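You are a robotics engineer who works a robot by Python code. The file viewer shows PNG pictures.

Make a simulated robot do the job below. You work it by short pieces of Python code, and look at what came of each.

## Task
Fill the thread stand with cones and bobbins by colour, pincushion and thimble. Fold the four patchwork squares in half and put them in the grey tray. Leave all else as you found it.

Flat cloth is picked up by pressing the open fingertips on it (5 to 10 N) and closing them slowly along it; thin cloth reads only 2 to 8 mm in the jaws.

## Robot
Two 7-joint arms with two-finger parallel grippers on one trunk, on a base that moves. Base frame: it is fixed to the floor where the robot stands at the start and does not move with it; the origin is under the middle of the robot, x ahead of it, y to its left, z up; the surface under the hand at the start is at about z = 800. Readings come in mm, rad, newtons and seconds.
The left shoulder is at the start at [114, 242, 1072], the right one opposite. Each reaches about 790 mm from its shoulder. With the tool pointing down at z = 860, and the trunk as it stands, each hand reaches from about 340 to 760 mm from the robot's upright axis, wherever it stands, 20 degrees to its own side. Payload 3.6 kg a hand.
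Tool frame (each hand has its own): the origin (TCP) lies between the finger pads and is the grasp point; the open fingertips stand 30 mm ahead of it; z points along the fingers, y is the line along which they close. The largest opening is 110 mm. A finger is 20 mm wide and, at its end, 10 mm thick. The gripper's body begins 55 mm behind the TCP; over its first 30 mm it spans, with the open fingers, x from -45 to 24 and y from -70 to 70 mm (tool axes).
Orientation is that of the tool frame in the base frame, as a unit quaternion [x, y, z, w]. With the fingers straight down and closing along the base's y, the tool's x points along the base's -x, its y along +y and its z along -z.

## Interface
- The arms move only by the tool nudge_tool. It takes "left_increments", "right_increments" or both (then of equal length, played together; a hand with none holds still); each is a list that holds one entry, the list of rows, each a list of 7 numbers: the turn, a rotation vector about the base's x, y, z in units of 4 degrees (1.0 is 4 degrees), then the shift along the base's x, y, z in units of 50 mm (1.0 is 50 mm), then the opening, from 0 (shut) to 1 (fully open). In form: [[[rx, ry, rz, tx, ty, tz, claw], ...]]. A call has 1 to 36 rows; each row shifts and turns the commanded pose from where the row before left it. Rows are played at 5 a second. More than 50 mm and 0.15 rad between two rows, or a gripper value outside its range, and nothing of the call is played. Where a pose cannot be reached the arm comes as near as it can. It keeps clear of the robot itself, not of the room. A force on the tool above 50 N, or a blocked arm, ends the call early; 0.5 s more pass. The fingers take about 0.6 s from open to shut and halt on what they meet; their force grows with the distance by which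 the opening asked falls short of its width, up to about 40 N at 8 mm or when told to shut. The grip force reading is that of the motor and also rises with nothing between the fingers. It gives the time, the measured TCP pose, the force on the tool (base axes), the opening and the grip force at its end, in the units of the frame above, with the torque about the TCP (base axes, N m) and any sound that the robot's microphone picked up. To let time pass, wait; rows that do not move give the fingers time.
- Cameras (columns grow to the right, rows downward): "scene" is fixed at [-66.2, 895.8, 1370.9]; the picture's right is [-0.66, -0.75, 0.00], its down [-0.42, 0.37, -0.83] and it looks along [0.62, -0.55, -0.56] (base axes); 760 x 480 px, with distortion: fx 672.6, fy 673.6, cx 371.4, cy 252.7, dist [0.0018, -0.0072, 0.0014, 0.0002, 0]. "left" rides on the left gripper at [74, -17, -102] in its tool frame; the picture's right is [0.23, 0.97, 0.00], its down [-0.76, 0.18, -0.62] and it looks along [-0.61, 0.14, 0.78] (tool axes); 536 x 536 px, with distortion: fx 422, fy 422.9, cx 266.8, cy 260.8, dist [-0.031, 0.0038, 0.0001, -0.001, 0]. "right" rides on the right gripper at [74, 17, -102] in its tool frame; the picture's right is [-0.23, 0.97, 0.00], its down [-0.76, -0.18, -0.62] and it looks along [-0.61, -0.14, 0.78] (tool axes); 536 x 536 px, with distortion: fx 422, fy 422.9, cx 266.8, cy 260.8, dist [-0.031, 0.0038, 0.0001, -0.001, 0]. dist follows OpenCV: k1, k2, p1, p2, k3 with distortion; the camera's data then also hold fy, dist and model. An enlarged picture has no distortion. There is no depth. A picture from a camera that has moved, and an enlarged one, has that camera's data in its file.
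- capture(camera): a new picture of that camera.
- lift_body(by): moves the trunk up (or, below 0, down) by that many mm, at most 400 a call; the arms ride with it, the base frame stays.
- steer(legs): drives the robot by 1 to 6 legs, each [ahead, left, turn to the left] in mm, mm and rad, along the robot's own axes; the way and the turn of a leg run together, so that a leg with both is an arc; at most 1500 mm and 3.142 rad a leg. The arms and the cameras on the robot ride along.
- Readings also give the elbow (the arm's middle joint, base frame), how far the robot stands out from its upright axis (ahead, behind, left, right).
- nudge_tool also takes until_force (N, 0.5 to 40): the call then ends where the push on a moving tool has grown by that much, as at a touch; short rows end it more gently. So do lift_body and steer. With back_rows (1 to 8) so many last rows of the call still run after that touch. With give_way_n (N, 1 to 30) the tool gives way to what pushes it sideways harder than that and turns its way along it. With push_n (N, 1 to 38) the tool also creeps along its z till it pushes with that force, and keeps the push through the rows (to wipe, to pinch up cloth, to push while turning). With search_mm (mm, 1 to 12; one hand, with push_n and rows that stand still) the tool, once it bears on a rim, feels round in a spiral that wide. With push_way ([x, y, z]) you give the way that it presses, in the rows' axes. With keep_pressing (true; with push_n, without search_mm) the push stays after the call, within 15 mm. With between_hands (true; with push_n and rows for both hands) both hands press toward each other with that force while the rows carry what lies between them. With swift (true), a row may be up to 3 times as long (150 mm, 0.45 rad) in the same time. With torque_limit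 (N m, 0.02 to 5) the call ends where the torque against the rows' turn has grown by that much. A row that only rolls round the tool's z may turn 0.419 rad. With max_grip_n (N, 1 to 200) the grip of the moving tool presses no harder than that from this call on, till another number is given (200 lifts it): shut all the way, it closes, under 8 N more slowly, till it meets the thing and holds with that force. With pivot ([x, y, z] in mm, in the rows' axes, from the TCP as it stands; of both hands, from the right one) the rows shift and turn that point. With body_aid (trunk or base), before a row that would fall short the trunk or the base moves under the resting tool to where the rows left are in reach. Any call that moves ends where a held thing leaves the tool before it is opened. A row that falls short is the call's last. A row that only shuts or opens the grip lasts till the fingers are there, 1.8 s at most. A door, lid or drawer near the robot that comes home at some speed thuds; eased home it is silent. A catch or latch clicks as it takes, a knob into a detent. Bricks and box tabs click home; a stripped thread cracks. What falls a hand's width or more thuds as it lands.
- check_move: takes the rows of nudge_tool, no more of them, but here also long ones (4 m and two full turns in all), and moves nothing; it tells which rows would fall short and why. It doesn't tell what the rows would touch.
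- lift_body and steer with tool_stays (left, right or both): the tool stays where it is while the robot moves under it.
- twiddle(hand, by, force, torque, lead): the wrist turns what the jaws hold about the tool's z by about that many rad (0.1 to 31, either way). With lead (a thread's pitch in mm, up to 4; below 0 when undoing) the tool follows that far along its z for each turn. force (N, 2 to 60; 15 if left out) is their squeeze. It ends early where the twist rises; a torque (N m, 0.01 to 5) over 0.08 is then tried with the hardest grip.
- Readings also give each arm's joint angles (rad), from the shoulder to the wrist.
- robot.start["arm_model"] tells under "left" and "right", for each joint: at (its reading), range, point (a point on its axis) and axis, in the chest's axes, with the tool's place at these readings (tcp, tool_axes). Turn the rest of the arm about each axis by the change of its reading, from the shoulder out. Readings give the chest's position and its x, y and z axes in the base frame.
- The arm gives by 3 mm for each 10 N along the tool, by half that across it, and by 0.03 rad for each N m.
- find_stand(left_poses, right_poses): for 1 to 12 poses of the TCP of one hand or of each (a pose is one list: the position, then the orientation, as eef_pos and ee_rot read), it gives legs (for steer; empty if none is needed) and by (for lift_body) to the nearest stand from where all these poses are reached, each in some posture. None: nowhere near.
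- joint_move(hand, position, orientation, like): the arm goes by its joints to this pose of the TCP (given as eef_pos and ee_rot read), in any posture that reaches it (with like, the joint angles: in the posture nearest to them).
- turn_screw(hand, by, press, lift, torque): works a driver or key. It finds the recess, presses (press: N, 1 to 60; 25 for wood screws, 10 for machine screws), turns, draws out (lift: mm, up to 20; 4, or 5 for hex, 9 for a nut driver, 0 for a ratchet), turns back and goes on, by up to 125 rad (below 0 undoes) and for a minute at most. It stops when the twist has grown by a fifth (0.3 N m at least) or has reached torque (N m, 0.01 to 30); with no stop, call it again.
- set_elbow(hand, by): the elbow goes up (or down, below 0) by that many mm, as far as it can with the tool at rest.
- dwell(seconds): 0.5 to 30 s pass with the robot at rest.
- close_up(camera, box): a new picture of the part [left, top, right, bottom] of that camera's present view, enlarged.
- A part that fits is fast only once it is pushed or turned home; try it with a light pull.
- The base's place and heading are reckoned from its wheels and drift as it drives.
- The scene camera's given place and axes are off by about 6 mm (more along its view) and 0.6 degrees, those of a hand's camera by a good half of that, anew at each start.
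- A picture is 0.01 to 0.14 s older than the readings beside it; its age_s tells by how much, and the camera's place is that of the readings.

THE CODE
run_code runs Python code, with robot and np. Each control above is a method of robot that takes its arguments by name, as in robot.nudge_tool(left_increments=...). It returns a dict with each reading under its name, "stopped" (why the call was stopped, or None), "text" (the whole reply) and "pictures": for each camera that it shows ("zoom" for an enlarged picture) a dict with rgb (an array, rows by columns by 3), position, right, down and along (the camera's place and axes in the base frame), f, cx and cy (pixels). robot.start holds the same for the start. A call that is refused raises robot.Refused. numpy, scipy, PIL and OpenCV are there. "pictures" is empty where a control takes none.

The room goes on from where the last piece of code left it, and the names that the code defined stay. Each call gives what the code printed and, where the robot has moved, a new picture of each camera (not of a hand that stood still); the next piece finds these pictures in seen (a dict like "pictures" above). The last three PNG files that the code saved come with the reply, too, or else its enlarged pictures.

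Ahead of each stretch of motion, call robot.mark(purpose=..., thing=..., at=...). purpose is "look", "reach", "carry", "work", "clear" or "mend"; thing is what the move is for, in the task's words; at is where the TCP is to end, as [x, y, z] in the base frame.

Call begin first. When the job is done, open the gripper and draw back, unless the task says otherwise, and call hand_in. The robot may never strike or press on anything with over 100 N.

Request:
begin()

```text
The code runs in /workdir/runs/start0.
t: 0.0
left_eef_pos: [345.2, 454.2, 1071.1]
left_ee_rot: [-0.002, 1.0, -0.003, -0.004]
left_contact_force: [0.0, 0.0, 0.0]
left_moment: [0.0, 0.0, 0.0]
left_opening: 110.0
left_finger_force: 0.0
left_joint angles: [0.665, 2.34, -0.295, 2.025, 2.838, -1.756, 0.679]
left_elbow: [58.0, 472.1, 1276.9]
right_eef_pos: [350.8, 17.8, 1039.5]
right_ee_rot: [0.002, 1.0, -0.003, 0.004]
right_contact_force: [0.0, 0.0, 0.0]
right_moment: [0.0, 0.0, 0.0]
right_opening: 110.0
right_finger_force: 0.0
right_joint angles: [2.512, 0.178, -1.646, 1.955, 2.71, -1.672, 2.199]
right_elbow: [359.0, -268.2, 1264.9]
trunk travel left (down, up): [-190.0, 573.0]
robot x, y, heading: [-2.5, -2.1, -0.001]
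stands out: [430.0, 270.0, 540.0, 330.0]
chest position: [95.1, 0.1, 1076.7]
chest axes: [[0.9646, -0.0001, -0.2637], [0.0, 1.0, -0.0002], [0.2637, 0.0002, 0.9646]]
at 0 s; pictures: scene, right, left
```

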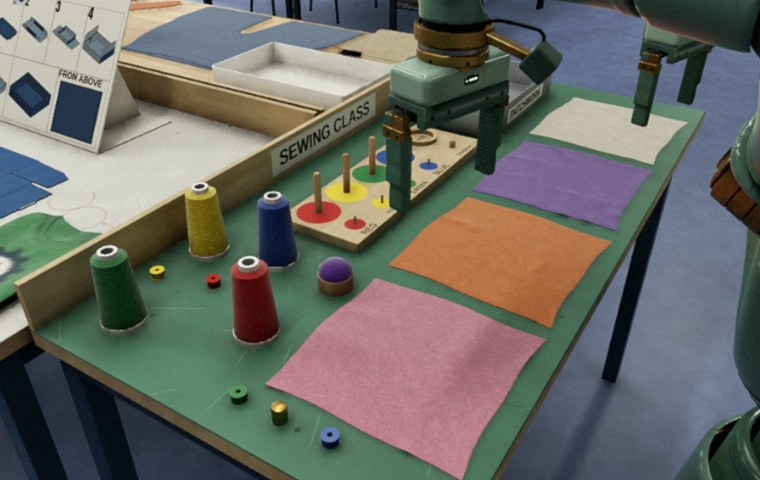

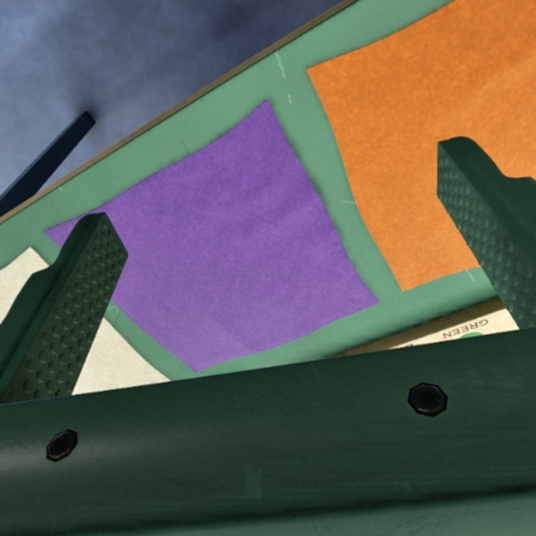

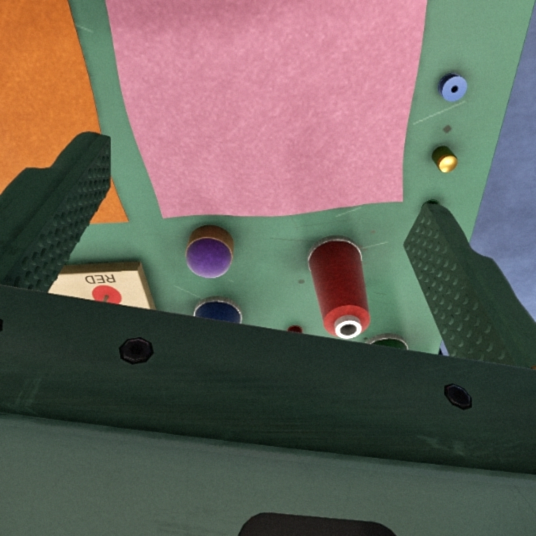

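```python
import json
print(robot.start.keys())
print(robot.start['arm_model'])
for k,p in robot.start['pictures'].items():
    print(k,{a:(b if a!='rgb' else b.shape) for a,b in p.items()})
from PIL import Image
def sv(p,name):
    Image.fromarray(np.array(p['rgb']).astype('uint8')).save(name)
r=robot.close_up(camera='scene',box=[270,100,510,260]); z1=r['pictures']['zoom']; print({a:(b if a!='rgb' else b.shape) for a,b in z1.items()})
r=robot.close_up(camera='scene',box=[70,170,370,460]); z2=r['pictures']['zoom']
r=robot.close_up(camera='scene',box=[440,30,720,200]); z3=r['pictures']['zoom']
```

```text
dict_keys(['stopped', 'text', 't', 'left_eef_pos', 'left_ee_rot', 'left_contact_force', 'left_moment', 'left_opening', 'left_finger_force', 'left_joint angles', 'left_elbow', 'right_eef_pos', 'right_ee_rot', 'right_contact_force', 'right_moment', 'right_opening', 'right_finger_force', 'right_joint angles', 'right_elbow', 'trunk travel left (down, up)', 'robot x, y, heading', 'stands out', 'chest position', 'chest axes', 'pictures', 'arm_model'])
{'left': {'at': [0.66514, 2.34066, -0.29531, 2.02458, 2.83878, -1.75493, 0.67823], 'range': [[-1.15192, 2.96706], [-0.40143, 2.56563], [-2.56563, 2.56563], [0.03491, 2.51327], [-2.86234, 2.86234], [-2.86234, 2.86234], [-3.00197, 3.00197]], 'point': [[19.4, 173.5, 0.2], [19.4, 241.5, 0.2], [-20.9, 308.7, 51.5], [-89.0, 471.4, 183.5], [1.3, 480.6, 216.5], [193.4, 454.6, 244.6], [207.5, 454.3, 191.4]], 'axis': [[0.0001, -1.0, -0.0002], [0.7865, -0.0001, 0.6176], [0.4299, -0.7179, -0.5475], [0.1953, 0.666, -0.7199], [-0.9807, 0.1327, -0.1434], [-0.652, -0.6737, 0.3479], [-0.2558, 0.0043, 0.9667]], 'slides': [False, False, False, False, False, False, False], 'tcp': [242.0, 453.8, 60.9], 'tool_axes': [[-0.9667, -0.003, -0.2558], [-0.0018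, 1.0, -0.0049], [0.2558, -0.0043, -0.9667]]}, 'right': {'at': [2.51118, 0.1782, -1.64532, 1.95407, 2.71085, -1.6722, 2.19946], 'range': [[-1.15192, 2.96706], [-0.40143, 2.56563], [-2.56563, 2.56563], [0.03491, 2.51327], [-2.86234, 2.86234], [-2.86234, 2.86234], [-3.00197, 3.00197]], 'point': [[19.4, -173.9, 0.1], [19.4, -241.9, 0.1], [73.7, -258.5, 74.5], [205.1, -268.6, 251.1], [216.6, -172.7, 254.8], [204.0, 18.5, 214.5], [218.9, 18.2, 161.6]], 'axis': [[0.0001, -1.0, -0.0002], [0.808, 0.0002, -0.5891], [0.5798, -0.1773, 0.7952], [-0.798, 0.0731, 0.5981], [-0.0645, 0.9765, -0.2054], [0.8123, 0.5042, -0.2933], [0.272, -0.006, -0.9623]], 'slides': [False, False, False, False, False, False, False], 'tcp': [255.7, 17.4, 31.7], 'tool_axes': [[-0.9623, 0.003, -0.2721], [0.0045, 1.0, -0.0049], [0.272, -0.006, -0.9623]]}}
scene {'position': array([ -66.2,  895.8, 1370.9]), 'right': array([-0.6587, -0.7524,  0.    ]), 'down': array([-0.4205,  0.3682, -0.8292]), 'along': array([ 0.6239, -0.5462, -0.5589]), 'f': 672.6, 'cx': 371.4, 'cy': 252.7, 'fy': 673.6, 'dist': array([ 0.0018, -0.0072,  0.0014,  0.0002,  0.    ]), 'model': 'radial', 'age_s': 0.082, 'rgb': (480, 760, 3)}
right {'position': array([ 276.9,   35.4, 1140.4]), 'right': array([ 0.2297,  0.9733, -0.0045]), 'down': array([ 0.7564, -0.1756,  0.6301]), 'along': array([ 0.6125, -0.1481, -0.7765]), 'f': 422.0, 'cx': 266.8, 'cy': 260.8, 'fy': 422.9, 'dist': array([-0.031 ,  0.0038,  0.0001, -0.001 ,  0.    ]), 'model': 'radial', 'age_s': 0.041, 'rgb': (536, 536, 3)}
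left {'position': array([ 272.5,  437.5, 1173.2]), 'right': array([-0.2308,  0.9731, -0.0028]), 'down': array([0.7667, 0.1835, 0.6153]), 'along': array([ 0.5992,  0.1399, -0.7883]), 'f': 422.0, 'cx': 266.8, 'cy': 260.8, 'fy': 422.9, 'dist': array([-0.031 ,  0.0038,  0.0001, -0.001 ,  0.    ]), 'model': 'radial', 'age_s': 0.047, 'rgb': (536, 536, 3)}
{'position': array([ -66.2,  895.8, 1370.9]), 'right': array([-0.6587, -0.7524,  0.    ]), 'down': array([-0.4205,  0.3682, -0.8292]), 'along': array([ 0.6239, -0.5462, -0.5589]), 'f': 2015.0, 'cx': 324.3, 'cy': 457.0, 'age_s': 0.082, 'rgb': (479, 760, 3)}
at 0 s; pictures: 002_zoom.png, 003_zoom.png, 004_zoom.png
```

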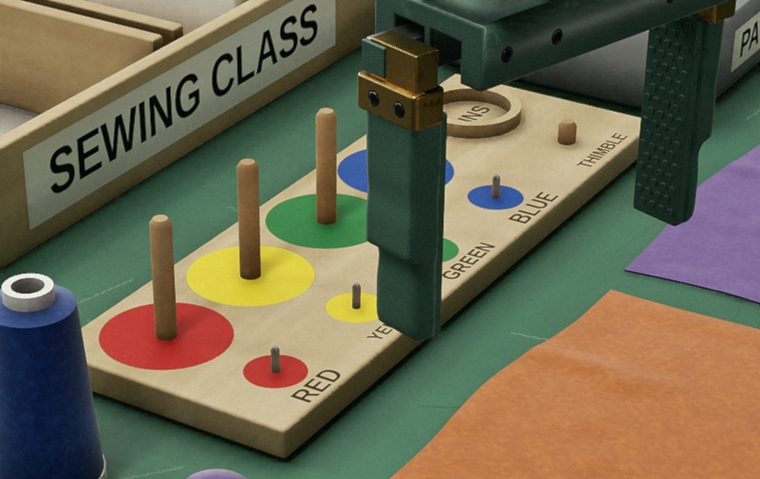

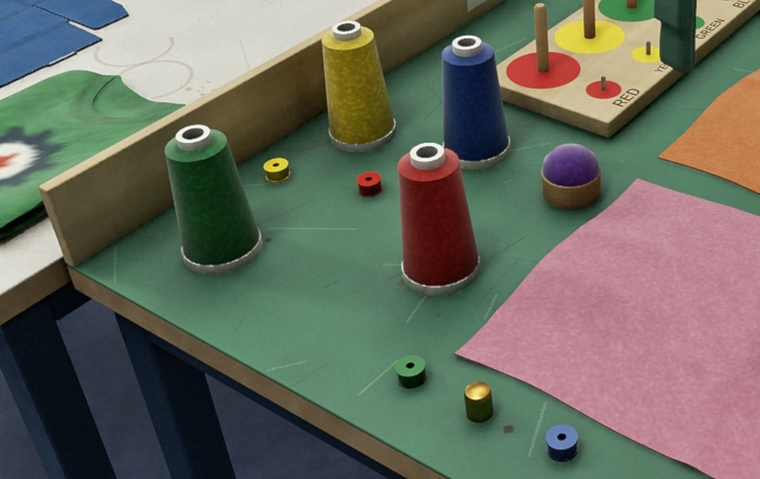

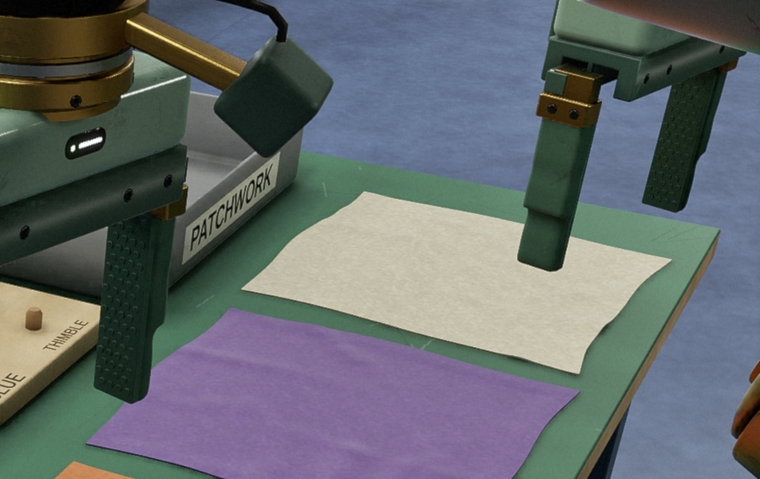

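```python
import cv2
from scipy.spatial.transform import Rotation as Rot
S=robot.start['pictures']
def ray(p,u,v):
    if 'dist' in p and p.get('dist') is not None:
        K=np.array([[p['f'],0,p['cx']],[0,p.get('fy',p['f']),p['cy']],[0,0,1.]])
        x,y=cv2.undistortPoints(np.array([[[u,v]]],float),K,np.array(p['dist'],float))[0,0]
    else:
        x=(u-p['cx'])/p['f']; y=(v-p['cy'])/p.get('fy',p['f'])
    d=x*np.array(p['right'])+y*np.array(p['down'])+np.array(p['along'])
    return np.array(p['position'],float), d/np.linalg.norm(d)
def onz(p,u,v,z):
    o,d=ray(p,u,v); return o+d*(z-o[2])/d[2]
def proj(p,X):
    X=np.array(X,float)-p['position']
    c=np.array([X@p['right'],X@p['down'],X@p['along']])
    K=np.array([[p['f'],0,p['cx']],[0,p.get('fy',p['f']),p['cy']],[0,0,1.]])
    dist=np.array(p['dist'],float) if p.get('dist') is not None else np.zeros(5)
    return cv2.projectPoints(c[None],np.zeros(3),np.zeros(3),K,dist)[0][0,0]
def tri(obs):
    A=np.zeros((3,3));b=np.zeros(3);rs=[]
    for p,u,v in obs:
        o,d=ray(p,u,v);M=np.eye(3)-np.outer(d,d);A+=M;b+=M@o;rs.append((o,M))
    X=np.linalg.solve(A,b)
    return X,[float(np.linalg.norm(M@(X-o))) for o,M in rs]
np.set_printoptions(precision=1,suppress=True)
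sc=S['scene'];L0=S['left'];R0=S['right']
print('pink corner near red',tri([(sc,266,385),(L0,402,201)]))
print('pink corner near orange',tri([(sc,377,278),(L0,163,217)]))
print('orange corner',tri([(sc,389,265),(L0,128,222)]))
print('orange corner far/purple',tri([(sc,467,197),(R0,401,291)]))
print('orange corner near/purple',tri([(sc,612,241),(R0,307,69)]))
print('purple',tri([(sc,615,230),(R0,269,99)]),tri([(sc,472,191),(R0,379,302)]),tri([(sc,524,141),(R0,198,372)]),tri([(sc,653,170),(R0,43,230)]))
print('blue bobbin top',tri([(sc,330,434),(L0,454,89)]))
print('red cone top',tri([(sc,249,262),(L0,348,328)]))
r=robot.close_up(camera='left',box=[280,40,500,360]); zl1=r['pictures']['zoom']
r=robot.close_up(camera='left',box=[50,180,270,340]); zl2=r['pictures']['zoom']
r=robot.close_up(camera='scene',box=[200,0,600,180]); z4=r['pictures']['zoom']
```

```text
pink corner near red (array([444.8, 615.9, 803.3]), [3.1527090488454195, 3.152709048845494])
pink corner near orange (array([510.7, 385.7, 812.6]), [5.219311883722337, 5.219311883722432])
orange corner (array([523.7, 351.6, 813. ]), [5.9645868367567445, 5.964586836756631])
orange corner far/purple (array([598.1, 101.4, 808. ]), [10.23384613603094, 10.233846136030973])
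orange corner near/purple (array([357.2,  40.4, 805.1]), [10.828358339877092, 10.828358339877107])
purple (array([372.3,   7.9, 804.9]), [10.911861186097934, 10.911861186097967]) (array([608.2,  77.6, 807.9]), [11.018290206063506, 11.018290206063519]) (array([ 671.4, -148.1,  814.9]), [11.774442578955997, 11.774442578955908]) (array([ 444. , -234.9,  802.6]), [10.987324485154517, 10.987324485154746])
blue bobbin top (array([332.1, 609.6, 811.2]), [3.3428643151030517, 3.342864315103107])
red cone top (array([526.4, 571.4, 913.5]), [0.4079996255582033, 0.40799962555798985])
at 0 s; pictures: 005_zoom.png, 006_zoom.png, 007_zoom.png
```

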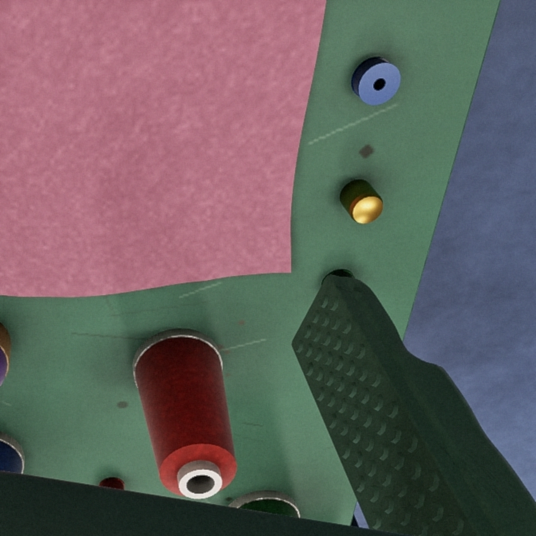

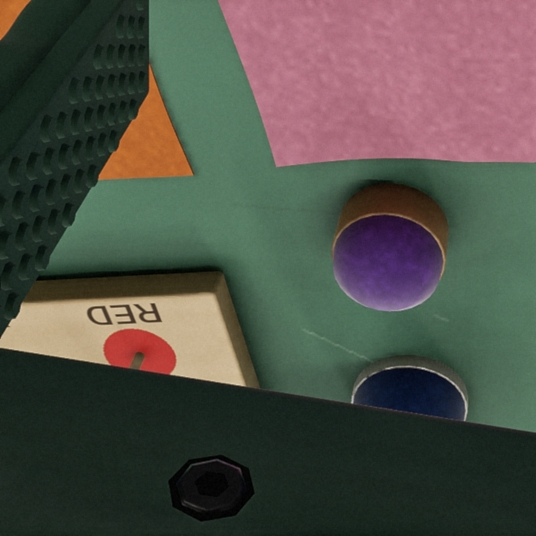

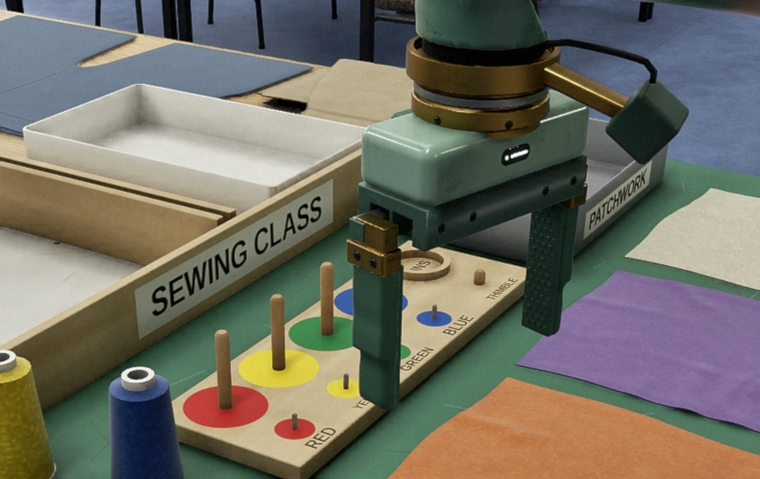

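```python
for n,(u,v,z) in dict(tabNearRight=(704,112,800),tabFarLeft=(33,338,800),tabnear=(490,480,800),tableft=(270,480,800),
  pinkA=(266,385,800),pinkB=(377,278,800),pinkC=(546,338,800),pinkD=(462,479,800),
  orA=(389,265,800),orB=(467,197,800),orC=(612,241,800),orD=(551,327,800),
  puA=(472,191,800),puB=(524,141,800),puC=(653,170,800),puD=(615,230,800),
  whA=(529,133,800),whB=(574,97,800),whC=(687,122,800),whD=(654,163,800),
  gcone=(108,252,913),ycone=(199,187,913),bcone=(272,196,913),rcone=(249,262,913),
  ybob=(157,269,812),rbob=(213,277,812),gbob=(238,391,812),bbob=(330,434,812),thim=(279,406,822),pin=(335,275,820)).items():
    print(n,onz(sc,u,v,z))
for n,(u,v,z) in dict(standnear=(288,457,800),standneartop=(288,430,815),standfar=(90,362,815),standR=(636,120,815),
  redpeg=(166,337,815),yelpeg=(251,275,815),grpeg=(327,221,815),redpin=(276,371,815),yelpin=(356,307,815),bluepin=(496,197,815),thimpeg=(567,141,815),ring=(474,114,820)).items():
    print(n,onz(z1,u,v,z))
for n,(u,v,z) in dict(trayNR=(296,181,800),trayNL=(165,290,800)).items(): print(n,onz(z3,u,v,z))
```

```text
tabNearRight [ 505.9 -579.3  800. ]
tabFarLeft [710.  791.6 800. ]
tabnear [183.2 518.  800. ]
tableft [329.8 685.5 800. ]
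pinkA [443.8 614.1 800. ]
pinkB [516.9 374.6 800. ]
pinkC [277.7 298.2 800. ]
pinkD [202.7 538.5 800. ]
orA [529.5 339.7 800. ]
orB [591.8  99.8 800. ]
orC [348.8  34.  800. ]
orD [286.6 275.5 800. ]
puA [600.5  77.1 800. ]
puB [ 671.3 -158.6  800. ]
puC [ 433.5 -237.   800. ]
puD [363.6   1.9 800. ]
whA [ 689.1 -197.7  800. ]
whB [ 747.  -439.1  800. ]
whC [ 503.1 -498.2  800. ]
whD [ 447.4 -265.1  800. ]
gcone [658.1 689.  913. ]
ycone [732.7 522.9 913. ]
bcone [642.3 459.5 913. ]
rcone [526.3 571.3 913. ]
ybob [729.2 608.5 812. ]
rbob [659.  558.1 812. ]
gbob [446.2 649.3 812. ]
bbob [328.  609.2 812. ]
thim [388.2 632.  822. ]
pin [540.4 432.3 820. ]
standnear [583.2 351.7 800. ]
standneartop [584.7 350.3 815. ]
standfar [704.1 386.7 815. ]
standR [717.4 -62.2 815. ]
redpeg [698.3 340.4 815. ]
yelpeg [721.5 261.7 815. ]
grpeg [743.1 185.2 815. ]
redpin [632.1 318.3 815. ]
yelpin [654.8 241.2 815. ]
bluepin [699.   86.6 815. ]
thimpeg [725.2  -4.5 815. ]
ring [786.4  19.1 820. ]
trayNR [ 799.  -414.9  800. ]
trayNL [ 725.7 -151.9  800. ]
at 0 s; pictures: none, as the robot has not moved
```

```python
TH=np.radians(16.4)
E1=np.array([np.cos(TH),np.sin(TH),0]);E2=np.array([-np.sin(TH),np.cos(TH),0]);EZ=np.array([0,0,1.])
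def ab(X): X=np.array(X,float); return np.array([X@E1,X@E2,X[2]])
def W(a,b,z): return a*E1+b*E2+z*EZ
def ori(yaw,tilt,camtop=True):
    # yaw (deg, base): way the fingers lean to; tilt from straight down
    y=np.radians(yaw);t=np.radians(tilt)
    f=np.array([np.cos(y),np.sin(y),0])
    z=np.sin(t)*f-np.cos(t)*EZ
    x=np.cos(t)*f+np.sin(t)*EZ
    if not camtop: x=-x
    return np.column_stack([x,np.cross(z,x),z])
def quat(R): return Rot.from_matrix(R).as_quat()
def pose(p,R): return [float(v) for v in p]+[float(v) for v in quat(R)]
AM=robot.start['arm_model']
def fk(hand,q):
    m=AM[hand];T=np.eye(4);pts=[];axs=[]
    for i in range(7):
        a=np.array(m['axis'][i]);a=a/np.linalg.norm(a);p=np.array(m['point'][i])
        pts.append(T[:3,:3]@p+T[:3,3]);axs.append(T[:3,:3]@a)
        R=Rot.from_rotvec(a*(q[i]-m['at'][i])).as_matrix()
        Ti=np.eye(4);Ti[:3,:3]=R;Ti[:3,3]=p-R@p
        T=T@Ti
    return T[:3,:3]@np.array(m['tcp'])+T[:3,3],T[:3,:3]@np.array(m['tool_axes']).T,np.array(pts),np.array(axs)
st=robot.start
Cp=np.array(st['chest position']);CR=np.array(st['chest axes']).T
for h in ['left','right']:
    p,R,pts,axs=fk(h,st[h+'_joint angles']);print(Cp+CR@p,st[h+'_eef_pos']);print(np.round(CR@R,2));print((CR@pts.T).T+Cp)
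r=robot.close_up(camera='scene',box=[480,120,760,480])
sh=np.array([114,242.])
PS=[(825,475,890),(850,295,890),(871,378,828),(486,492,828),(766,130,990),(765,-112,990),(759,-203,850),(694,-209,850)]
for tilt in (0,25,35):
  for camtop in (True,False):
    ps=[]
    for a,b,z in PS:
        P=W(a,b,z);yaw=np.degrees(np.arctan2(P[1]-242,P[0]-180));ps.append(pose(P,ori(yaw,tilt,camtop)))
    r=robot.find_stand(left_poses=ps);print(tilt,camtop,r['text'])
```

```text
[ 344.5  453.9 1071.4] [345.2, 454.2, 1071.1]
[[-1. -0. -0.]
 [-0.  1. -0.]
 [ 0. -0. -1.]]
[[ 113.9  173.6 1071.7]
 [ 113.9  241.6 1071.7]
 [  88.5  308.9 1131.8]
 [  57.7  471.7 1277. ]
 [ 153.5  480.8 1284.9]
 [ 346.2  454.6 1261.4]
 [ 345.8  454.4 1206.3]]
[ 350.1   17.3 1039.7] [350.8, 17.8, 1039.5]
[[-1.  0.  0.]
 [ 0.  1. -0.]
 [-0. -0. -1.]]
[[ 113.8 -173.8 1071.7]
 [ 113.8 -241.8 1071.7]
 [ 185.8 -258.4 1129.2]
 [ 359.  -268.4 1265.1]
 [ 371.  -172.5 1265.5]
 [ 348.2   18.6 1229.6]
 [ 348.7   18.3 1174.7]]
0 True legs: [[225.0, 75.0, 0.0], [0.0, 0.0, -0.524]]
by: 100.0
0 False legs: [[225.0, 75.0, 0.0], [0.0, 0.0, -0.524]]
by: 100.0
25 True legs: [[150.0, 75.0, 0.0], [0.0, 0.0, -0.524]]
by: 0.0
25 False legs: [[150.0, 75.0, 0.0], [0.0, 0.0, -0.524]]
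by: 0.0
35 True legs: [[150.0, 0.0, 0.0]]
by: 0.0
35 False legs: [[150.0, 0.0, 0.0]]
by: 0.0
at 0 s; pictures: scene, 008_zoom.png
```

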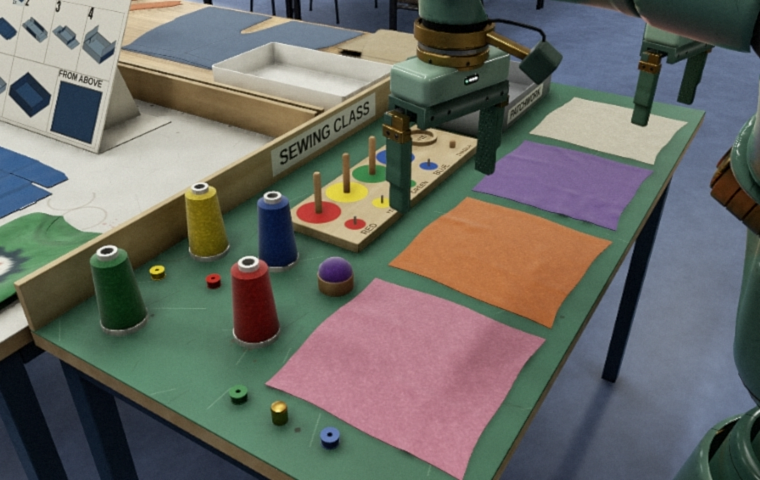

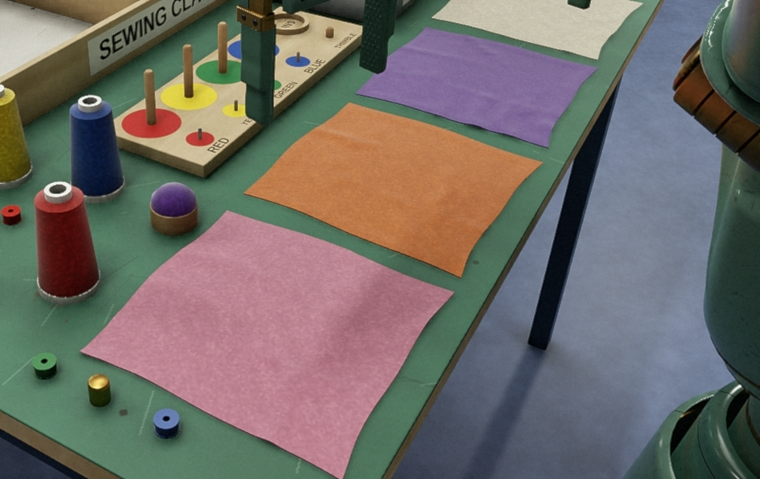

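```python
for uv in [(711,186),(730,215),(748,232),(736,300),(736,350),(745,385),(755,410),(715,428),(678,478),(735,140),(756,110)]:
    o,d=ray(sc,*uv)
    print(uv,[o+d*(y-o[1])/d[1] for y in (0,80)])
print('leg foot',ab(onz(sc,608,381,0)))
from scipy.optimize import least_squares
def ik(hand,p,R,q0,Cp=Cp,CR=CR,w=0.3):
    pc=CR.T@(np.array(p)-Cp);Rc=CR.T@R
    rg=np.array(AM[hand]['range']);q0=np.clip(q0,rg[:,0]+1e-3,rg[:,1]-1e-3)
    def f(q):
        a,b,_,_=fk(hand,q)
        return np.r_[a-pc,200*Rot.from_matrix(b@Rc.T).as_rotvec(),w*(q-q0)]
    s=least_squares(f,q0,bounds=(rg[:,0],rg[:,1]))
    e=f(s.x);return s.x,np.linalg.norm(e[:3]),np.linalg.norm(e[3:6])/200
```

```text
(711, 186) [array([243.8,   0. , 927.5]), array([216.1,  80. , 967.1])]
(730, 215) [array([208.1,   0. , 897. ]), array([183.6,  80. , 939.3])]
(748, 232) [array([179.3,   0. , 883.1]), array([157.3,  80. , 926.7])]
(736, 300) [array([163.1,   0. , 775.7]), array([142.7,  80. , 828.8])]
(736, 350) [array([139.2,   0. , 696.4]), array([120.8,  80. , 756.7])]
(745, 385) [array([110.5,  -0. , 646.4]), array([ 94.7,  80. , 711.1])]
(755, 410) [array([ 85.5,   0. , 613.4]), array([ 71.9,  80. , 681. ])]
(715, 428) [array([125.4,   0. , 540. ]), array([108.3,  80. , 614.2])]
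(678, 478) [array([148.6,   0. , 393.6]), array([129.4,  80. , 480.9])]
(735, 140) [array([ 232.4,    0. , 1000.4]), array([ 205.7,   80. , 1033.5])]
(756, 110) [array([ 219.5,    0. , 1045.9]), array([ 193.9,   80. , 1075. ])]
leg foot [ 362.8 -650.1    0. ]
at 0 s; pictures: none, as the robot has not moved
```

```python
np.set_printoptions(precision=2,suppress=True,linewidth=170)
TILT=32
def oriT(yawT,tilt=TILT): return ori(yawT+16.4,tilt,True)
tests=[('rcone',666,399,885,20),('bcone',745,260,885,10),('ycone',850,295,885,10),('gcone',825,475,885,25),
('rpegHi',766,130,990,0),('bpegHi',765,-112,990,-10),('bpeg',765,-112,900,-10),
('ybob',860,378,830,10),('rbob',778,349,830,10),('gbob',600,490,830,30),('bbob',476,485,830,30),('thim',540,490,830,30),('pin',630,262,845,15),
('rpin',684,127,846,0),('bpin',684,-114,846,-10),('ring',748,-203,860,15),('ring0',748,-203,860,0),('tpeg',684,-209,850,-15)]
for base in [(100,0),(90,30)]:
  C=Cp+np.array([base[0],base[1],0]);print(base)
  for n,a,b,z,yw in tests:
    q0=np.array(st['left_joint angles']);q0[6]-=np.pi
    q,ep,er=ik('left',W(a,b,z),oriT(yw),q0,C)
    pts=(CR@fk('left',q)[2].T).T+C
    print(n,q,round(ep,1),round(er,3),'elbow',pts[3].round(0),'d',np.linalg.norm(pts[5]-pts[1]).round(0))
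```

```text
(100, 0)
rcone [ 0.81  1.95 -0.9   2.07  1.41 -0.98 -1.71] 0.0 0.0 elbow [ 181.  540. 1161.] d 356.0
bcone [-0.29  2.04  0.2   1.97  1.44 -0.97 -1.52] 0.0 0.0 elbow [ 316.  517. 1182.] d 380.0
ycone [-0.56  2.57 -0.12  1.44  2.39 -0.33 -2.45] 0.0 0.0 elbow [ 425.  414. 1226.] d 490.0
gcone [ 1.06  1.27 -0.58  1.19  1.43 -1.45 -2.18] 0.0 0.0 elbow [ 307.  535. 1015.] d 530.0
rpegHi [-0.23  2.57  0.26  1.88  1.94 -0.76 -1.76] 0.0 0.0 elbow [ 366.  405. 1291.] d 402.0
bpegHi [-1.14  2.57  1.57  1.68  1.65 -1.58 -1.43] 28.2 0.128 elbow [ 488.  387. 1117.] d 444.0
bpeg [-1.15  2.57  1.33  1.71  1.48 -1.31 -1.41] 31.0 0.129 elbow [ 489.  388. 1107.] d 438.0
ybob [ 1.09  1.11 -0.67  1.2   1.36 -1.32 -2.34] 0.0 0.0 elbow [343. 513. 983.] d 529.0
rbob [-0.43  1.96  0.14  1.68  1.42 -0.7  -1.86] 0.0 0.0 elbow [ 314.  529. 1147.] d 443.0
gbob [ 1.09  2.05 -1.42  2.02  1.19 -0.76 -1.68] 0.0 0.0 elbow [ 131.  532. 1154.] d 368.0
bbob [ 1.79  2.49 -1.87  2.3   1.22 -1.03 -2.02] 0.0 0.0 elbow [ -17.  453. 1074.] d 299.0
thim [ 1.44  2.22 -1.7   2.17  1.16 -0.85 -1.79] 0.0 0.0 elbow [  61.  508. 1132.] d 333.0
pin [ 0.54  1.68 -0.6   2.39  1.22 -1.43 -1.19] 0.0 0.0 elbow [ 233.  554. 1094.] d 275.0
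rpin [-0.63  2.24  0.49  2.22  1.2  -1.09 -1.04] 0.0 0.0 elbow [ 390.  477. 1180.] d 320.0
bpin [-1.15  2.57  1.2   1.96  1.35 -1.32 -1.11] 32.3 0.134 elbow [ 489.  389. 1103.] d 384.0
ring [-1.15  2.57  1.27  1.8   1.38 -1.21 -0.95] 109.9 0.434 elbow [ 489.  388. 1105.] d 418.0
ring0 [-1.15  2.57  1.25  1.8   1.32 -1.1  -1.19] 99.1 0.366 elbow [ 489.  388. 1105.] d 420.0
tpeg [-1.15  2.57  1.23  1.93  1.27 -1.06 -1.3 ] 87.3 0.312 elbow [ 489.  388. 1104.] d 390.0
(90, 30)
rcone [ 0.77  1.9  -0.81  2.14  1.39 -1.09 -1.58] 0.0 0.0 elbow [ 183.  574. 1152.] d 341.0
bcone [-0.37  2.14  0.26  1.99  1.43 -0.96 -1.4 ] 0.0 0.0 elbow [ 331.  530. 1195.] d 377.0
ycone [-0.57  2.57 -0.02  1.47  2.14 -0.39 -2.16] 0.0 0.0 elbow [ 417.  442. 1225.] d 485.0
gcone [ 1.06  1.26 -0.58  1.28  1.4  -1.51 -2.06] 0.0 0.0 elbow [ 301.  563. 1010.] d 516.0
rpegHi [-0.31  2.57  0.39  1.85  1.92 -0.87 -1.66] 0.0 0.0 elbow [ 372.  432. 1282.] d 408.0
bpegHi [-1.15  2.57  1.57  1.7   1.59 -1.49 -1.45] 45.5 0.202 elbow [ 478.  417. 1114.] d 440.0
bpeg [-1.15  2.57  1.33  1.72  1.44 -1.23 -1.42] 49.9 0.2 elbow [ 479.  418. 1107.] d 436.0
ybob [ 1.09  1.08 -0.69  1.26  1.32 -1.37 -2.23] 0.0 0.0 elbow [340. 538. 977.] d 520.0
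rbob [ 0.74  1.28 -0.51  1.73  1.32 -1.42 -1.91] 0.0 0.0 elbow [274. 566. 992.] d 434.0
gbob [ 1.06  2.03 -1.37  2.11  1.13 -0.85 -1.53] 0.0 0.0 elbow [ 128.  564. 1154.] d 347.0
bbob [ 1.79  2.48 -1.9   2.4   1.15 -1.1  -1.87] 0.0 0.0 elbow [ -25.  486. 1073.] d 272.0
thim [ 1.41  2.19 -1.68  2.26  1.09 -0.92 -1.62] 0.0 0.0 elbow [  59.  542. 1135.] d 308.0
pin [-0.26  1.82  0.15  2.41  1.21 -1.4  -1.  ] 0.0 0.0 elbow [ 269.  573. 1127.] d 271.0
rpin [-0.68  2.36  0.54  2.19  1.24 -1.1  -0.96] 0.0 0.0 elbow [ 407.  480. 1188.] d 327.0
bpin [-1.15  2.57  1.21  1.95  1.33 -1.24 -1.15] 51.2 0.204 elbow [ 479.  419. 1104.] d 387.0
ring [-1.15  2.57  1.27  1.81  1.35 -1.14 -0.97] 130.8 0.495 elbow [ 479.  418. 1105.] d 418.0
ring0 [-1.15  2.57  1.26  1.8   1.3  -1.04 -1.21] 120.8 0.425 elbow [ 479.  418. 1105.] d 419.0
tpeg [-1.15  2.57  1.23  1.92  1.24 -0.99 -1.32] 109.5 0.37 elbow [ 479.  418. 1104.] d 392.0
at 0 s; pictures: none, as the robot has not moved
```

```python
rng=np.random.default_rng(0)
def allik(hand,p,R,C,n=25,CRr=None):
    rg=np.array(AM[hand]['range']);out=[]
    for i in range(n):
        q0=rng.uniform(rg[:,0],rg[:,1])
        q,ep,er=ik(hand,p,R,q0,C,CR if CRr is None else CRr,w=0.1)
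        if ep<1 and er<0.01: out.append(q)
    return out
C=Cp+np.array([70,0,0])
for n,a,b,z,yw in [tests[i] for i in (0,3,6,15)]:
    print(n)
    sols=allik('left',W(a,b,z),oriT(yw),C,30)
    for q in sorted(sols,key=lambda q:q[1]):
        pts=(CR@fk('left',q)[2].T).T+C
        print('  ',q,'elbow',pts[3].round(0))
```

```text
rcone
   [ 1.61 -0.14  1.46  1.99 -0.3  -1.84  2.56] elbow [ 489.  228. 1003.]
   [ 1.95 -0.12  1.76  1.99 -0.64 -1.44  2.18] elbow [ 496.  232. 1103.]
   [ 2.09 -0.09  1.87  1.99  1.68  1.27 -1.81] elbow [ 489.  242. 1142.]
   [ 2.09 -0.09  1.87  1.99 -0.75 -1.27  2.04] elbow [ 489.  242. 1142.]
   [ 1.33 -0.07  1.22  1.99  1.7   2.15 -1.69] elbow [463. 247. 929.]
   [ 1.29 -0.06  1.19  1.99  0.11 -2.19  3.  ] elbow [457. 251. 919.]
   [ 0.8   0.28  0.8   1.99  1.95  2.66 -1.4 ] elbow [350. 347. 828.]
   [ 0.75  0.32  0.76  1.99  2.01  2.67 -1.34] elbow [337. 359. 825.]
   [ 2.86  0.46  2.46  1.99  2.23  0.18 -2.45] elbow [ 345.  396. 1292.]
   [ 0.38  0.73  0.57  1.99  2.79  2.36 -0.52] elbow [234. 462. 855.]
   [-0.04  1.13  0.56  1.99 -2.86  1.86  0.15] elbow [172. 531. 952.]
   [-0.04  1.13  0.56  1.99 -2.86  1.86  0.15] elbow [172. 531. 952.]
   [-0.24  1.24  0.66  1.99  1.46 -1.7  -1.79] elbow [163. 543. 988.]
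   [-0.56  1.34  0.87  1.99 -2.59  1.56  0.45] elbow [ 159.  550. 1024.]
   [-0.7   1.36  0.98  1.99 -2.56  1.51  0.49] elbow [ 159.  552. 1035.]
   [-0.78  1.37  1.04  1.99 -2.54  1.49  0.51] elbow [ 159.  552. 1040.]
   [-0.8   1.37  1.06  1.99  1.46 -1.48 -1.77] elbow [ 159.  553. 1042.]
   [-0.83  1.38  1.09  1.99 -2.53  1.47  0.53] elbow [ 159.  553. 1044.]
   [ 1.86  1.74 -1.68  1.99 -2.46  1.38  0.61] elbow [ 160.  554. 1068.]
   [-0.18  2.57 -0.62  1.99  0.38 -0.12 -0.55] elbow [ 314.  426. 1289.]
gcone
   [ 1.68  0.28  1.42  1.03  1.71  1.4  -1.01] elbow [ 473.  354. 1029.]
   [ 1.61  0.29  1.32  1.03 -0.49 -1.48  3.  ] elbow [ 469.  358. 1012.]
   [ 1.61  0.29  1.32  1.03 -0.49 -1.48  3.  ] elbow [ 469.  358. 1012.]
   [ 1.61  0.29  1.32  1.03 -0.49 -1.48  3.  ] elbow [ 469.  358. 1012.]
   [ 1.58  0.3   1.27  1.03  1.83  1.51 -0.98] elbow [ 466.  360. 1005.]
   [ 1.57  0.3   1.26  1.03  1.84  1.52 -0.98] elbow [ 466.  360. 1004.]
   [ 2.04  0.32  1.98  1.03 -1.37 -0.95  2.68] elbow [ 468.  366. 1118.]
   [ 2.15  0.38  2.16  1.03  1.07  0.81 -0.9 ] elbow [ 456.  379. 1142.]
   [ 2.31  0.51  2.47  1.03 -2.24 -0.59  2.81] elbow [ 428.  411. 1171.]
   [ 1.08  0.76  0.25  1.03  0.81 -1.79 -2.48] elbow [365. 462. 941.]
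   [ 1.06  0.88  0.04  1.03  0.99 -1.73 -2.38] elbow [346. 483. 954.]
   [ 1.1   1.05 -0.32  1.03 -2.86  1.59 -0.08] elbow [323. 508. 983.]
   [ 1.31  1.19 -0.82  1.03  1.42 -1.41 -2.23] elbow [ 311.  524. 1021.]
   [ 2.14  1.22 -2.15  1.03  1.78 -1.04 -2.24] elbow [ 313.  526. 1095.]
   [ 1.43  1.23 -1.04  1.03  1.48 -1.35 -2.22] elbow [ 309.  527. 1034.]
   [ 2.09  1.23 -2.06  1.03 -1.97  1.07  0.33] elbow [ 312.  527. 1090.]
   [ 1.89  1.25 -1.75  1.03  1.66 -1.16 -2.22] elbow [ 309.  529. 1073.]
   [ 1.75  1.26 -1.54  1.03 -2.2   1.21  0.25] elbow [ 308.  529. 1062.]
   [ 1.76  1.26 -1.56  1.03 -2.19  1.21  0.26] elbow [ 308.  529. 1063.]
   [-0.78  2.57 -0.56  1.03  0.35  0.54 -0.48] elbow [ 415.  425. 1177.]
   [-0.78  2.57 -0.56  1.03 -2.52 -0.53  2.93] elbow [ 415.  425. 1177.]
bpeg
   [ 1.13 -0.4   0.04  1.36  1.99  2.06 -0.56] elbow [422. 121. 907.]
   [ 1.13 -0.4   0.04  1.36  1.99  2.06 -0.56] elbow [422. 121. 907.]
   [ 2.38  0.05 -2.57  1.36 -1.53  0.76  1.1 ] elbow [ 465.  243. 1211.]
   [ 2.32  0.13 -2.43  1.36 -1.7   0.88  1.09] elbow [ 471.  264. 1196.]
   [ 1.31  0.13 -0.71  1.36  2.78  2.11  0.02] elbow [465. 264. 935.]
   [ 2.23  0.22 -2.26  1.36 -1.91  1.04  1.05] elbow [ 477.  287. 1172.]
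   [ 2.11  0.29 -2.05  1.36  1.69 -1.22 -1.5 ] elbow [ 482.  307. 1141.]
   [ 2.11  0.29 -2.04  1.36  1.69 -1.22 -1.5 ] elbow [ 482.  307. 1141.]
   [ 2.09  0.3  -2.02  1.36  1.68 -1.24 -1.5 ] elbow [ 483.  309. 1137.]
   [ 2.02  0.33 -1.9   1.36 -2.26  1.33  0.9 ] elbow [ 485.  316. 1118.]
   [ 1.63  0.33 -1.27  1.36 -2.86  1.79  0.51] elbow [ 483.  318. 1017.]
   [ 1.7   0.35 -1.39  1.36 -2.74  1.7   0.6 ] elbow [ 485.  322. 1037.]
   [ 1.85  0.36 -1.63  1.36 -2.51  1.54  0.75] elbow [ 486.  324. 1075.]
ring
   [ 1.34 -0.4  -0.36  0.76  2.15  1.95  0.38] elbow [446. 110. 962.]
   [ 1.34 -0.4  -0.36  0.76  2.15  1.95  0.38] elbow [446. 110. 962.]
   [ 1.34 -0.4  -0.36  0.77  0.28 -1.95 -1.48] elbow [446. 110. 962.]
   [ 1.34 -0.4  -0.36  0.76  2.15  1.95  0.38] elbow [446. 110. 962.]
   [ 1.34 -0.4  -0.36  0.76  2.15  1.95  0.38] elbow [446. 110. 962.]
   [ 1.34 -0.4  -0.36  0.76  2.15  1.95  0.38] elbow [446. 110. 962.]
   [ 1.38 -0.33 -0.54  0.77  0.5  -1.98 -1.39] elbow [455. 125. 966.]
   [ 1.47 -0.23 -0.86  0.77  0.84 -1.98 -1.25] elbow [469. 148. 981.]
   [ 1.49 -0.21 -0.94  0.76  0.92 -1.97 -1.22] elbow [472. 153. 987.]
   [ 1.97 -0.2  -2.16  0.76 -2.01  1.43  1.18] elbow [ 484.  155. 1095.]
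   [ 1.93 -0.18 -2.06  0.76 -2.15  1.49  1.15] elbow [ 486.  160. 1086.]
   [ 1.86 -0.15 -1.88  0.76  1.71 -1.59 -1.11] elbow [ 488.  167. 1070.]
   [ 1.85 -0.15 -1.84  0.76  1.69 -1.61 -1.1 ] elbow [ 488.  168. 1067.]
   [ 1.7  -0.14 -1.48  0.76 -2.86  1.79  0.91] elbow [ 487.  171. 1032.]
   [ 1.72 -0.13 -1.53  0.76  1.44 -1.77 -1.1 ] elbow [ 487.  171. 1038.]
at 0 s; pictures: none, as the robot has not moved
```

```python
from scipy.spatial.transform import Slerp
ST=dict(robot.start); PICS={}
def upd(r,name=None):
    for k,v in r.items():
        if k not in('pictures','text'): ST[k]=v
    if name and r.get('pictures'):
        for c,p in r['pictures'].items():
            p=dict(p);p['st']=dict(ST);PICS[name+'_'+c]=p
    return r
def cur(h): return np.array(ST[h+'_eef_pos'],float),Rot.from_quat(ST[h+'_ee_rot']).as_matrix()
CLAW={'left':1.0,'right':1.0}
def dense(h,wps,blend=40):
    p0,R0=cur(h);P=[p0];Rs=[R0];Cl=[CLAW[h]]
    for w in wps:
        P.append(np.array(w[0],float));Rs.append(Rs[-1] if len(w)<2 or w[1] is None else w[1]);Cl.append(Cl[-1] if len(w)<3 or w[2] is None else w[2]/110.)
    P=np.array(P);n=len(P)-1
    s=np.linspace(0,n,200*n+1)
    X=np.array([np.interp(s,np.arange(n+1),P[:,k]) for k in range(3)]).T
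    bl=blend if hasattr(blend,'__len__') else [blend]*n
    for i in range(1,n):
        l0=np.linalg.norm(P[i]-P[i-1]);l1=np.linalg.norm(P[i+1]-P[i])
        if min(l0,l1)<1e-3 or bl[i-1]<=0: continue
        f0=min(bl[i-1]/l0,0.5);f1=min(bl[i-1]/l1,0.5)
        A=P[i]+(P[i-1]-P[i])*f0;B=P[i]+(P[i+1]-P[i])*f1
        m=(s>=i-f0)&(s<=i+f1);t=np.where(s[m]<i,0.5*(s[m]-(i-f0))/f0,0.5+0.5*(s[m]-i)/f1)[:,None]
        X[m]=(1-t)**2*A+2*t*(1-t)*P[i]+t**2*B
    RR=Slerp(np.arange(n+1),Rot.from_matrix(np.array(Rs)))(s)
    return X,RR,np.interp(s,np.arange(n+1),Cl)
def cost(D,v,w):
    X,RR,Cc=D
    d=np.linalg.norm(np.diff(X,axis=0),axis=1);a=(RR[1:]*RR[:-1].inv()).magnitude()
    return np.r_[0,np.cumsum(np.maximum(np.maximum(d/v,a/w),np.abs(np.diff(Cc))/0.3)+1e-9)]
def prof(T,N=None):
    if N is None: N=int(np.ceil(T+1.6)) if T>1.0 else (2 if T>0.25 else 1)
    wt=np.ones(N)
    if N>=4: wt[0]=0.5;wt[-1]=0.3;wt[-2]=0.65
    elif N==3: wt[0]=0.8;wt[-1]=0.5
    elif N==2: wt[-1]=0.6
    return np.r_[0,np.cumsum(wt)]/wt.sum()
def torows(D,c,fr):
    X,RR,Cc=D;idx=np.interp(fr*c[-1],c,np.arange(len(c)))
    Xs=np.array([np.interp(idx,np.arange(len(c)),X[:,k]) for k in range(3)]).T
    Rq=Slerp(np.arange(len(c)),RR)(idx);Cs=np.interp(idx,np.arange(len(c)),Cc)
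    return [[float(x) for x in np.r_[np.degrees((Rq[i+1]*Rq[i].inv()).as_rotvec())/4,(Xs[i+1]-Xs[i])/50,np.clip(Cs[i+1],0,1)]] for i in range(len(idx)-1)]
def mkrows(left=None,right=None,v=42,w=0.13,blend=40,N=None):
    Ds={h:dense(h,x,blend) for h,x in(('left',left),('right',right)) if x}
    cs={h:cost(D,v,w) for h,D in Ds.items()}
    fr=prof(max(c[-1] for c in cs.values()),N)
    return {h+'_increments':[torows(Ds[h],cs[h],fr)] for h in Ds}
def rep(r,hs=('left',)):
    print('t',r.get('t'),'stopped',r.get('stopped'))
    for h in hs:
        print(h,'ab',ab(ST[h+'_eef_pos']).round(1),'xyz',ST[h+'_eef_pos'],'F',ST[h+'_contact_force'],'open',ST[h+'_opening'],'grip',ST[h+'_finger_force'],'q',np.round(ST[h+'_joint angles'],2))
def play(kw,name=None,quiet=False,**opt):
    r=upd(robot.nudge_tool(**kw,**opt),name)
    hs=[h for h in('left','right') if h+'_increments' in kw]
    for h in hs: CLAW[h]=kw[h+'_increments'][0][-1][6]
    if not quiet: rep(r,hs)
    return r
def go(left=None,right=None,name=None,v=42,w=0.13,blend=40,N=None,**opt):
    return play(mkrows(left,right,v,w,blend,N),name,**opt)
def chk(left=None,right=None,**k):
    r=robot.check_move(**mkrows(left,right,**k));print(r['text'])
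def mark(p,t,at): robot.mark(purpose=p,thing=t,at=[float(x) for x in at])
def snap(cam,name):
    r=robot.capture(camera=cam);p=dict(r['pictures'][cam]);p['st']=dict(ST);PICS[name+'_'+cam]=p;return p
def zoom(cam,box,name=None):
    r=robot.close_up(camera=cam,box=[int(round(b)) for b in box]);p=dict(r['pictures']['zoom']);p['st']=dict(ST)
    if name: PICS[name]=p
    return p
for k,p in S.items():
    p=dict(p);p['st']=dict(ST);PICS['s_'+k]=p
Rr=oriT(20);Pg=W(666,399,885);Ppre=Pg-110*Rr[:,2]
mark('reach','red cone',Ppre)
r=upd(robot.steer(legs=[[90,-10,0]]),'drive1');print(r['text'])
```

```text
t: 1.8
left_eef_pos: [436.6, 443.7, 1071.0]
left_ee_rot: [-0.001, 1.0, -0.003, -0.004]
left_contact_force: [0.0, 0.1, 0.0]
left_moment: [-0.02, 0.01, 0.0]
left_opening: 110.0
left_finger_force: 0.0
left_joint angles: [0.663, 2.34, -0.295, 2.023, 2.838, -1.756, 0.677]
left_elbow: [150.0, 461.0, 1277.1]
right_eef_pos: [441.1, 7.3, 1039.6]
right_ee_rot: [0.003, 1.0, -0.003, 0.004]
right_contact_force: [0.4, 0.1, -0.3]
right_moment: [0.0, 0.05, -0.01]
right_opening: 110.0
right_finger_force: 0.1
right_joint angles: [2.51, 0.178, -1.646, 1.953, 2.71, -1.672, 2.199]
right_elbow: [450.1, -279.0, 1265.0]
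trunk travel left (down, up): [-190.0, 573.0]
robot x, y, heading: [91.6, -9.8, -0.002]
stands out: [430.0, 300.0, 540.0, 330.0]
chest position: [185.4, -10.4, 1076.8]
chest axes: [[0.9648, -0.0021, -0.2629], [0.0021, 1.0, -0.0003], [0.2629, -0.0003, 0.9648]]
at 2 s; pictures: scene, right, left
```

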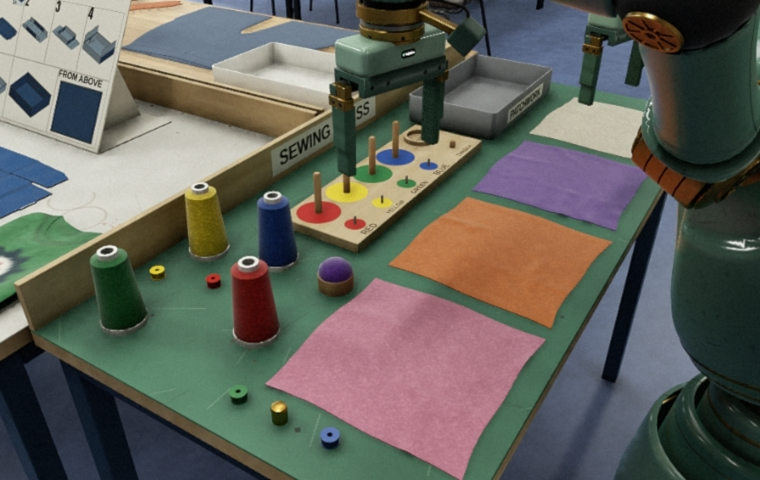

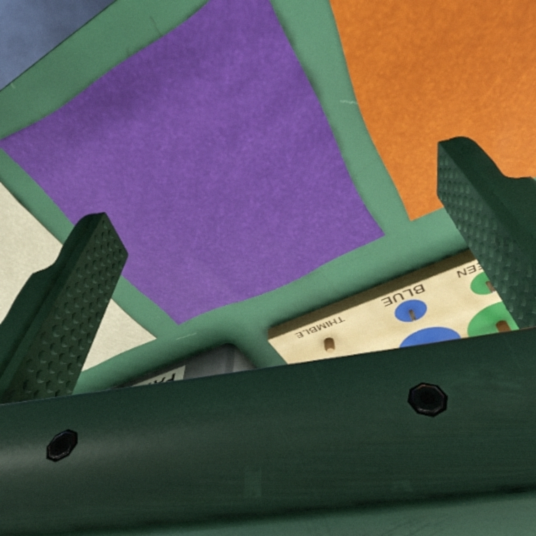

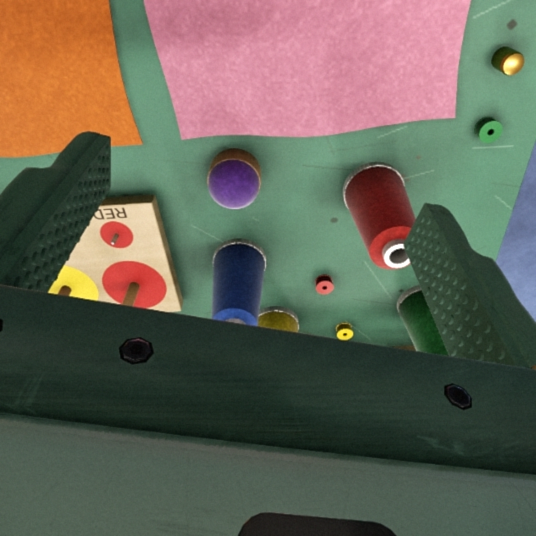

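```python
zs1=zoom('scene',[285,150,425,255],'zs1');zs2=zoom('scene',[365,105,490,190],'zs2');zs3=zoom('scene',[400,45,560,145],'zs3')
chk(left=[(Ppre,Rr,80)],right=[(np.array([440,-260,1040]),)])
```

```text
every row is in reach
at 2 s; pictures: scene, 018_zoom.png, 019_zoom.png, 020_zoom.png
```

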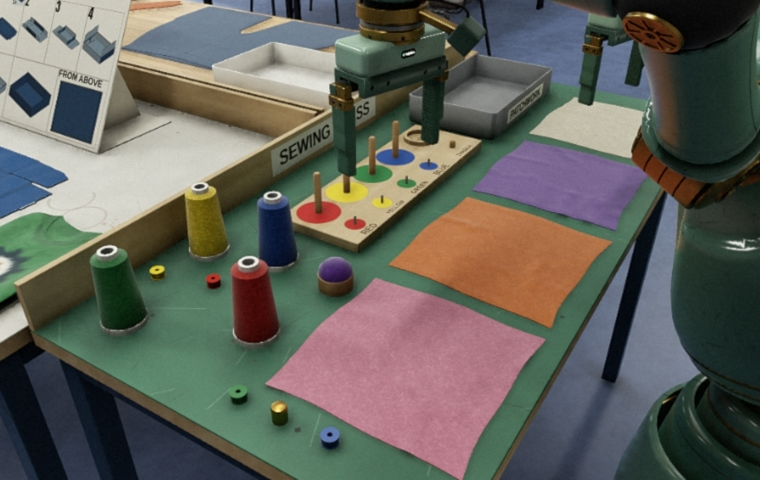

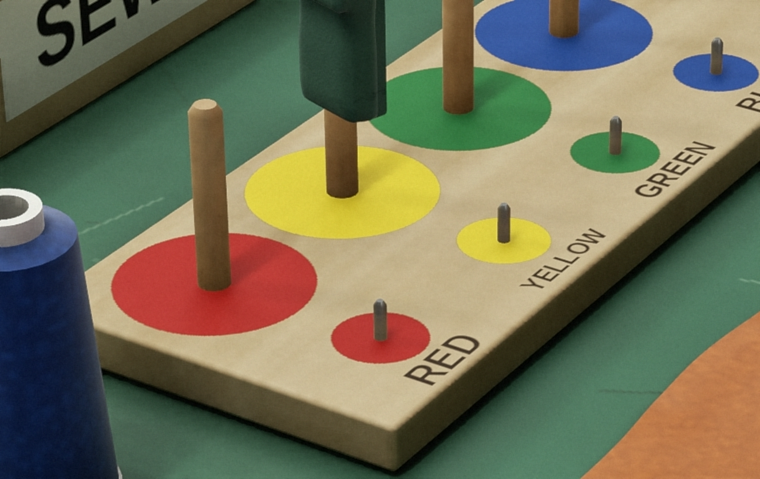

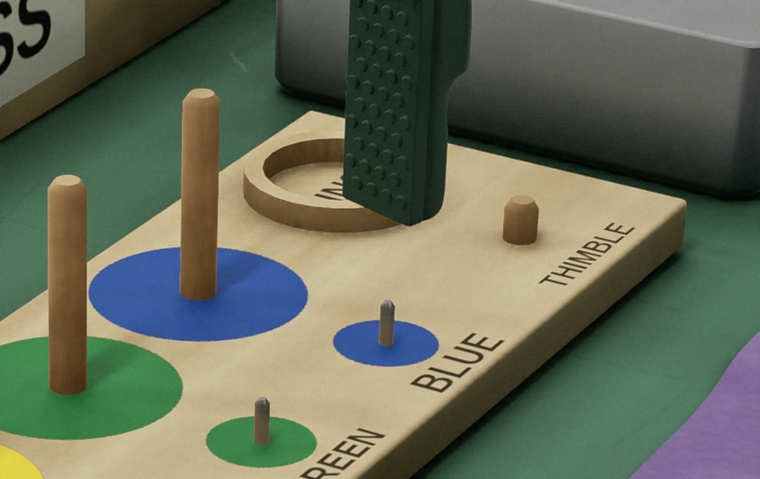

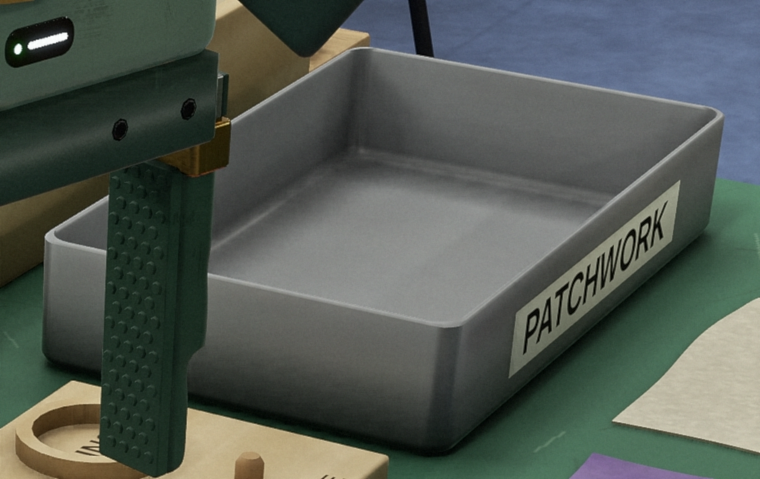

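```python
zl3=zoom('left',[40,130,280,370],'zl3');zl4=zoom('left',[290,30,536,360],'zl4');zr1=zoom('right',[260,200,520,400],'zr1')
```

```text
at 2 s; pictures: 023_zoom.png, 024_zoom.png, 025_zoom.png
```

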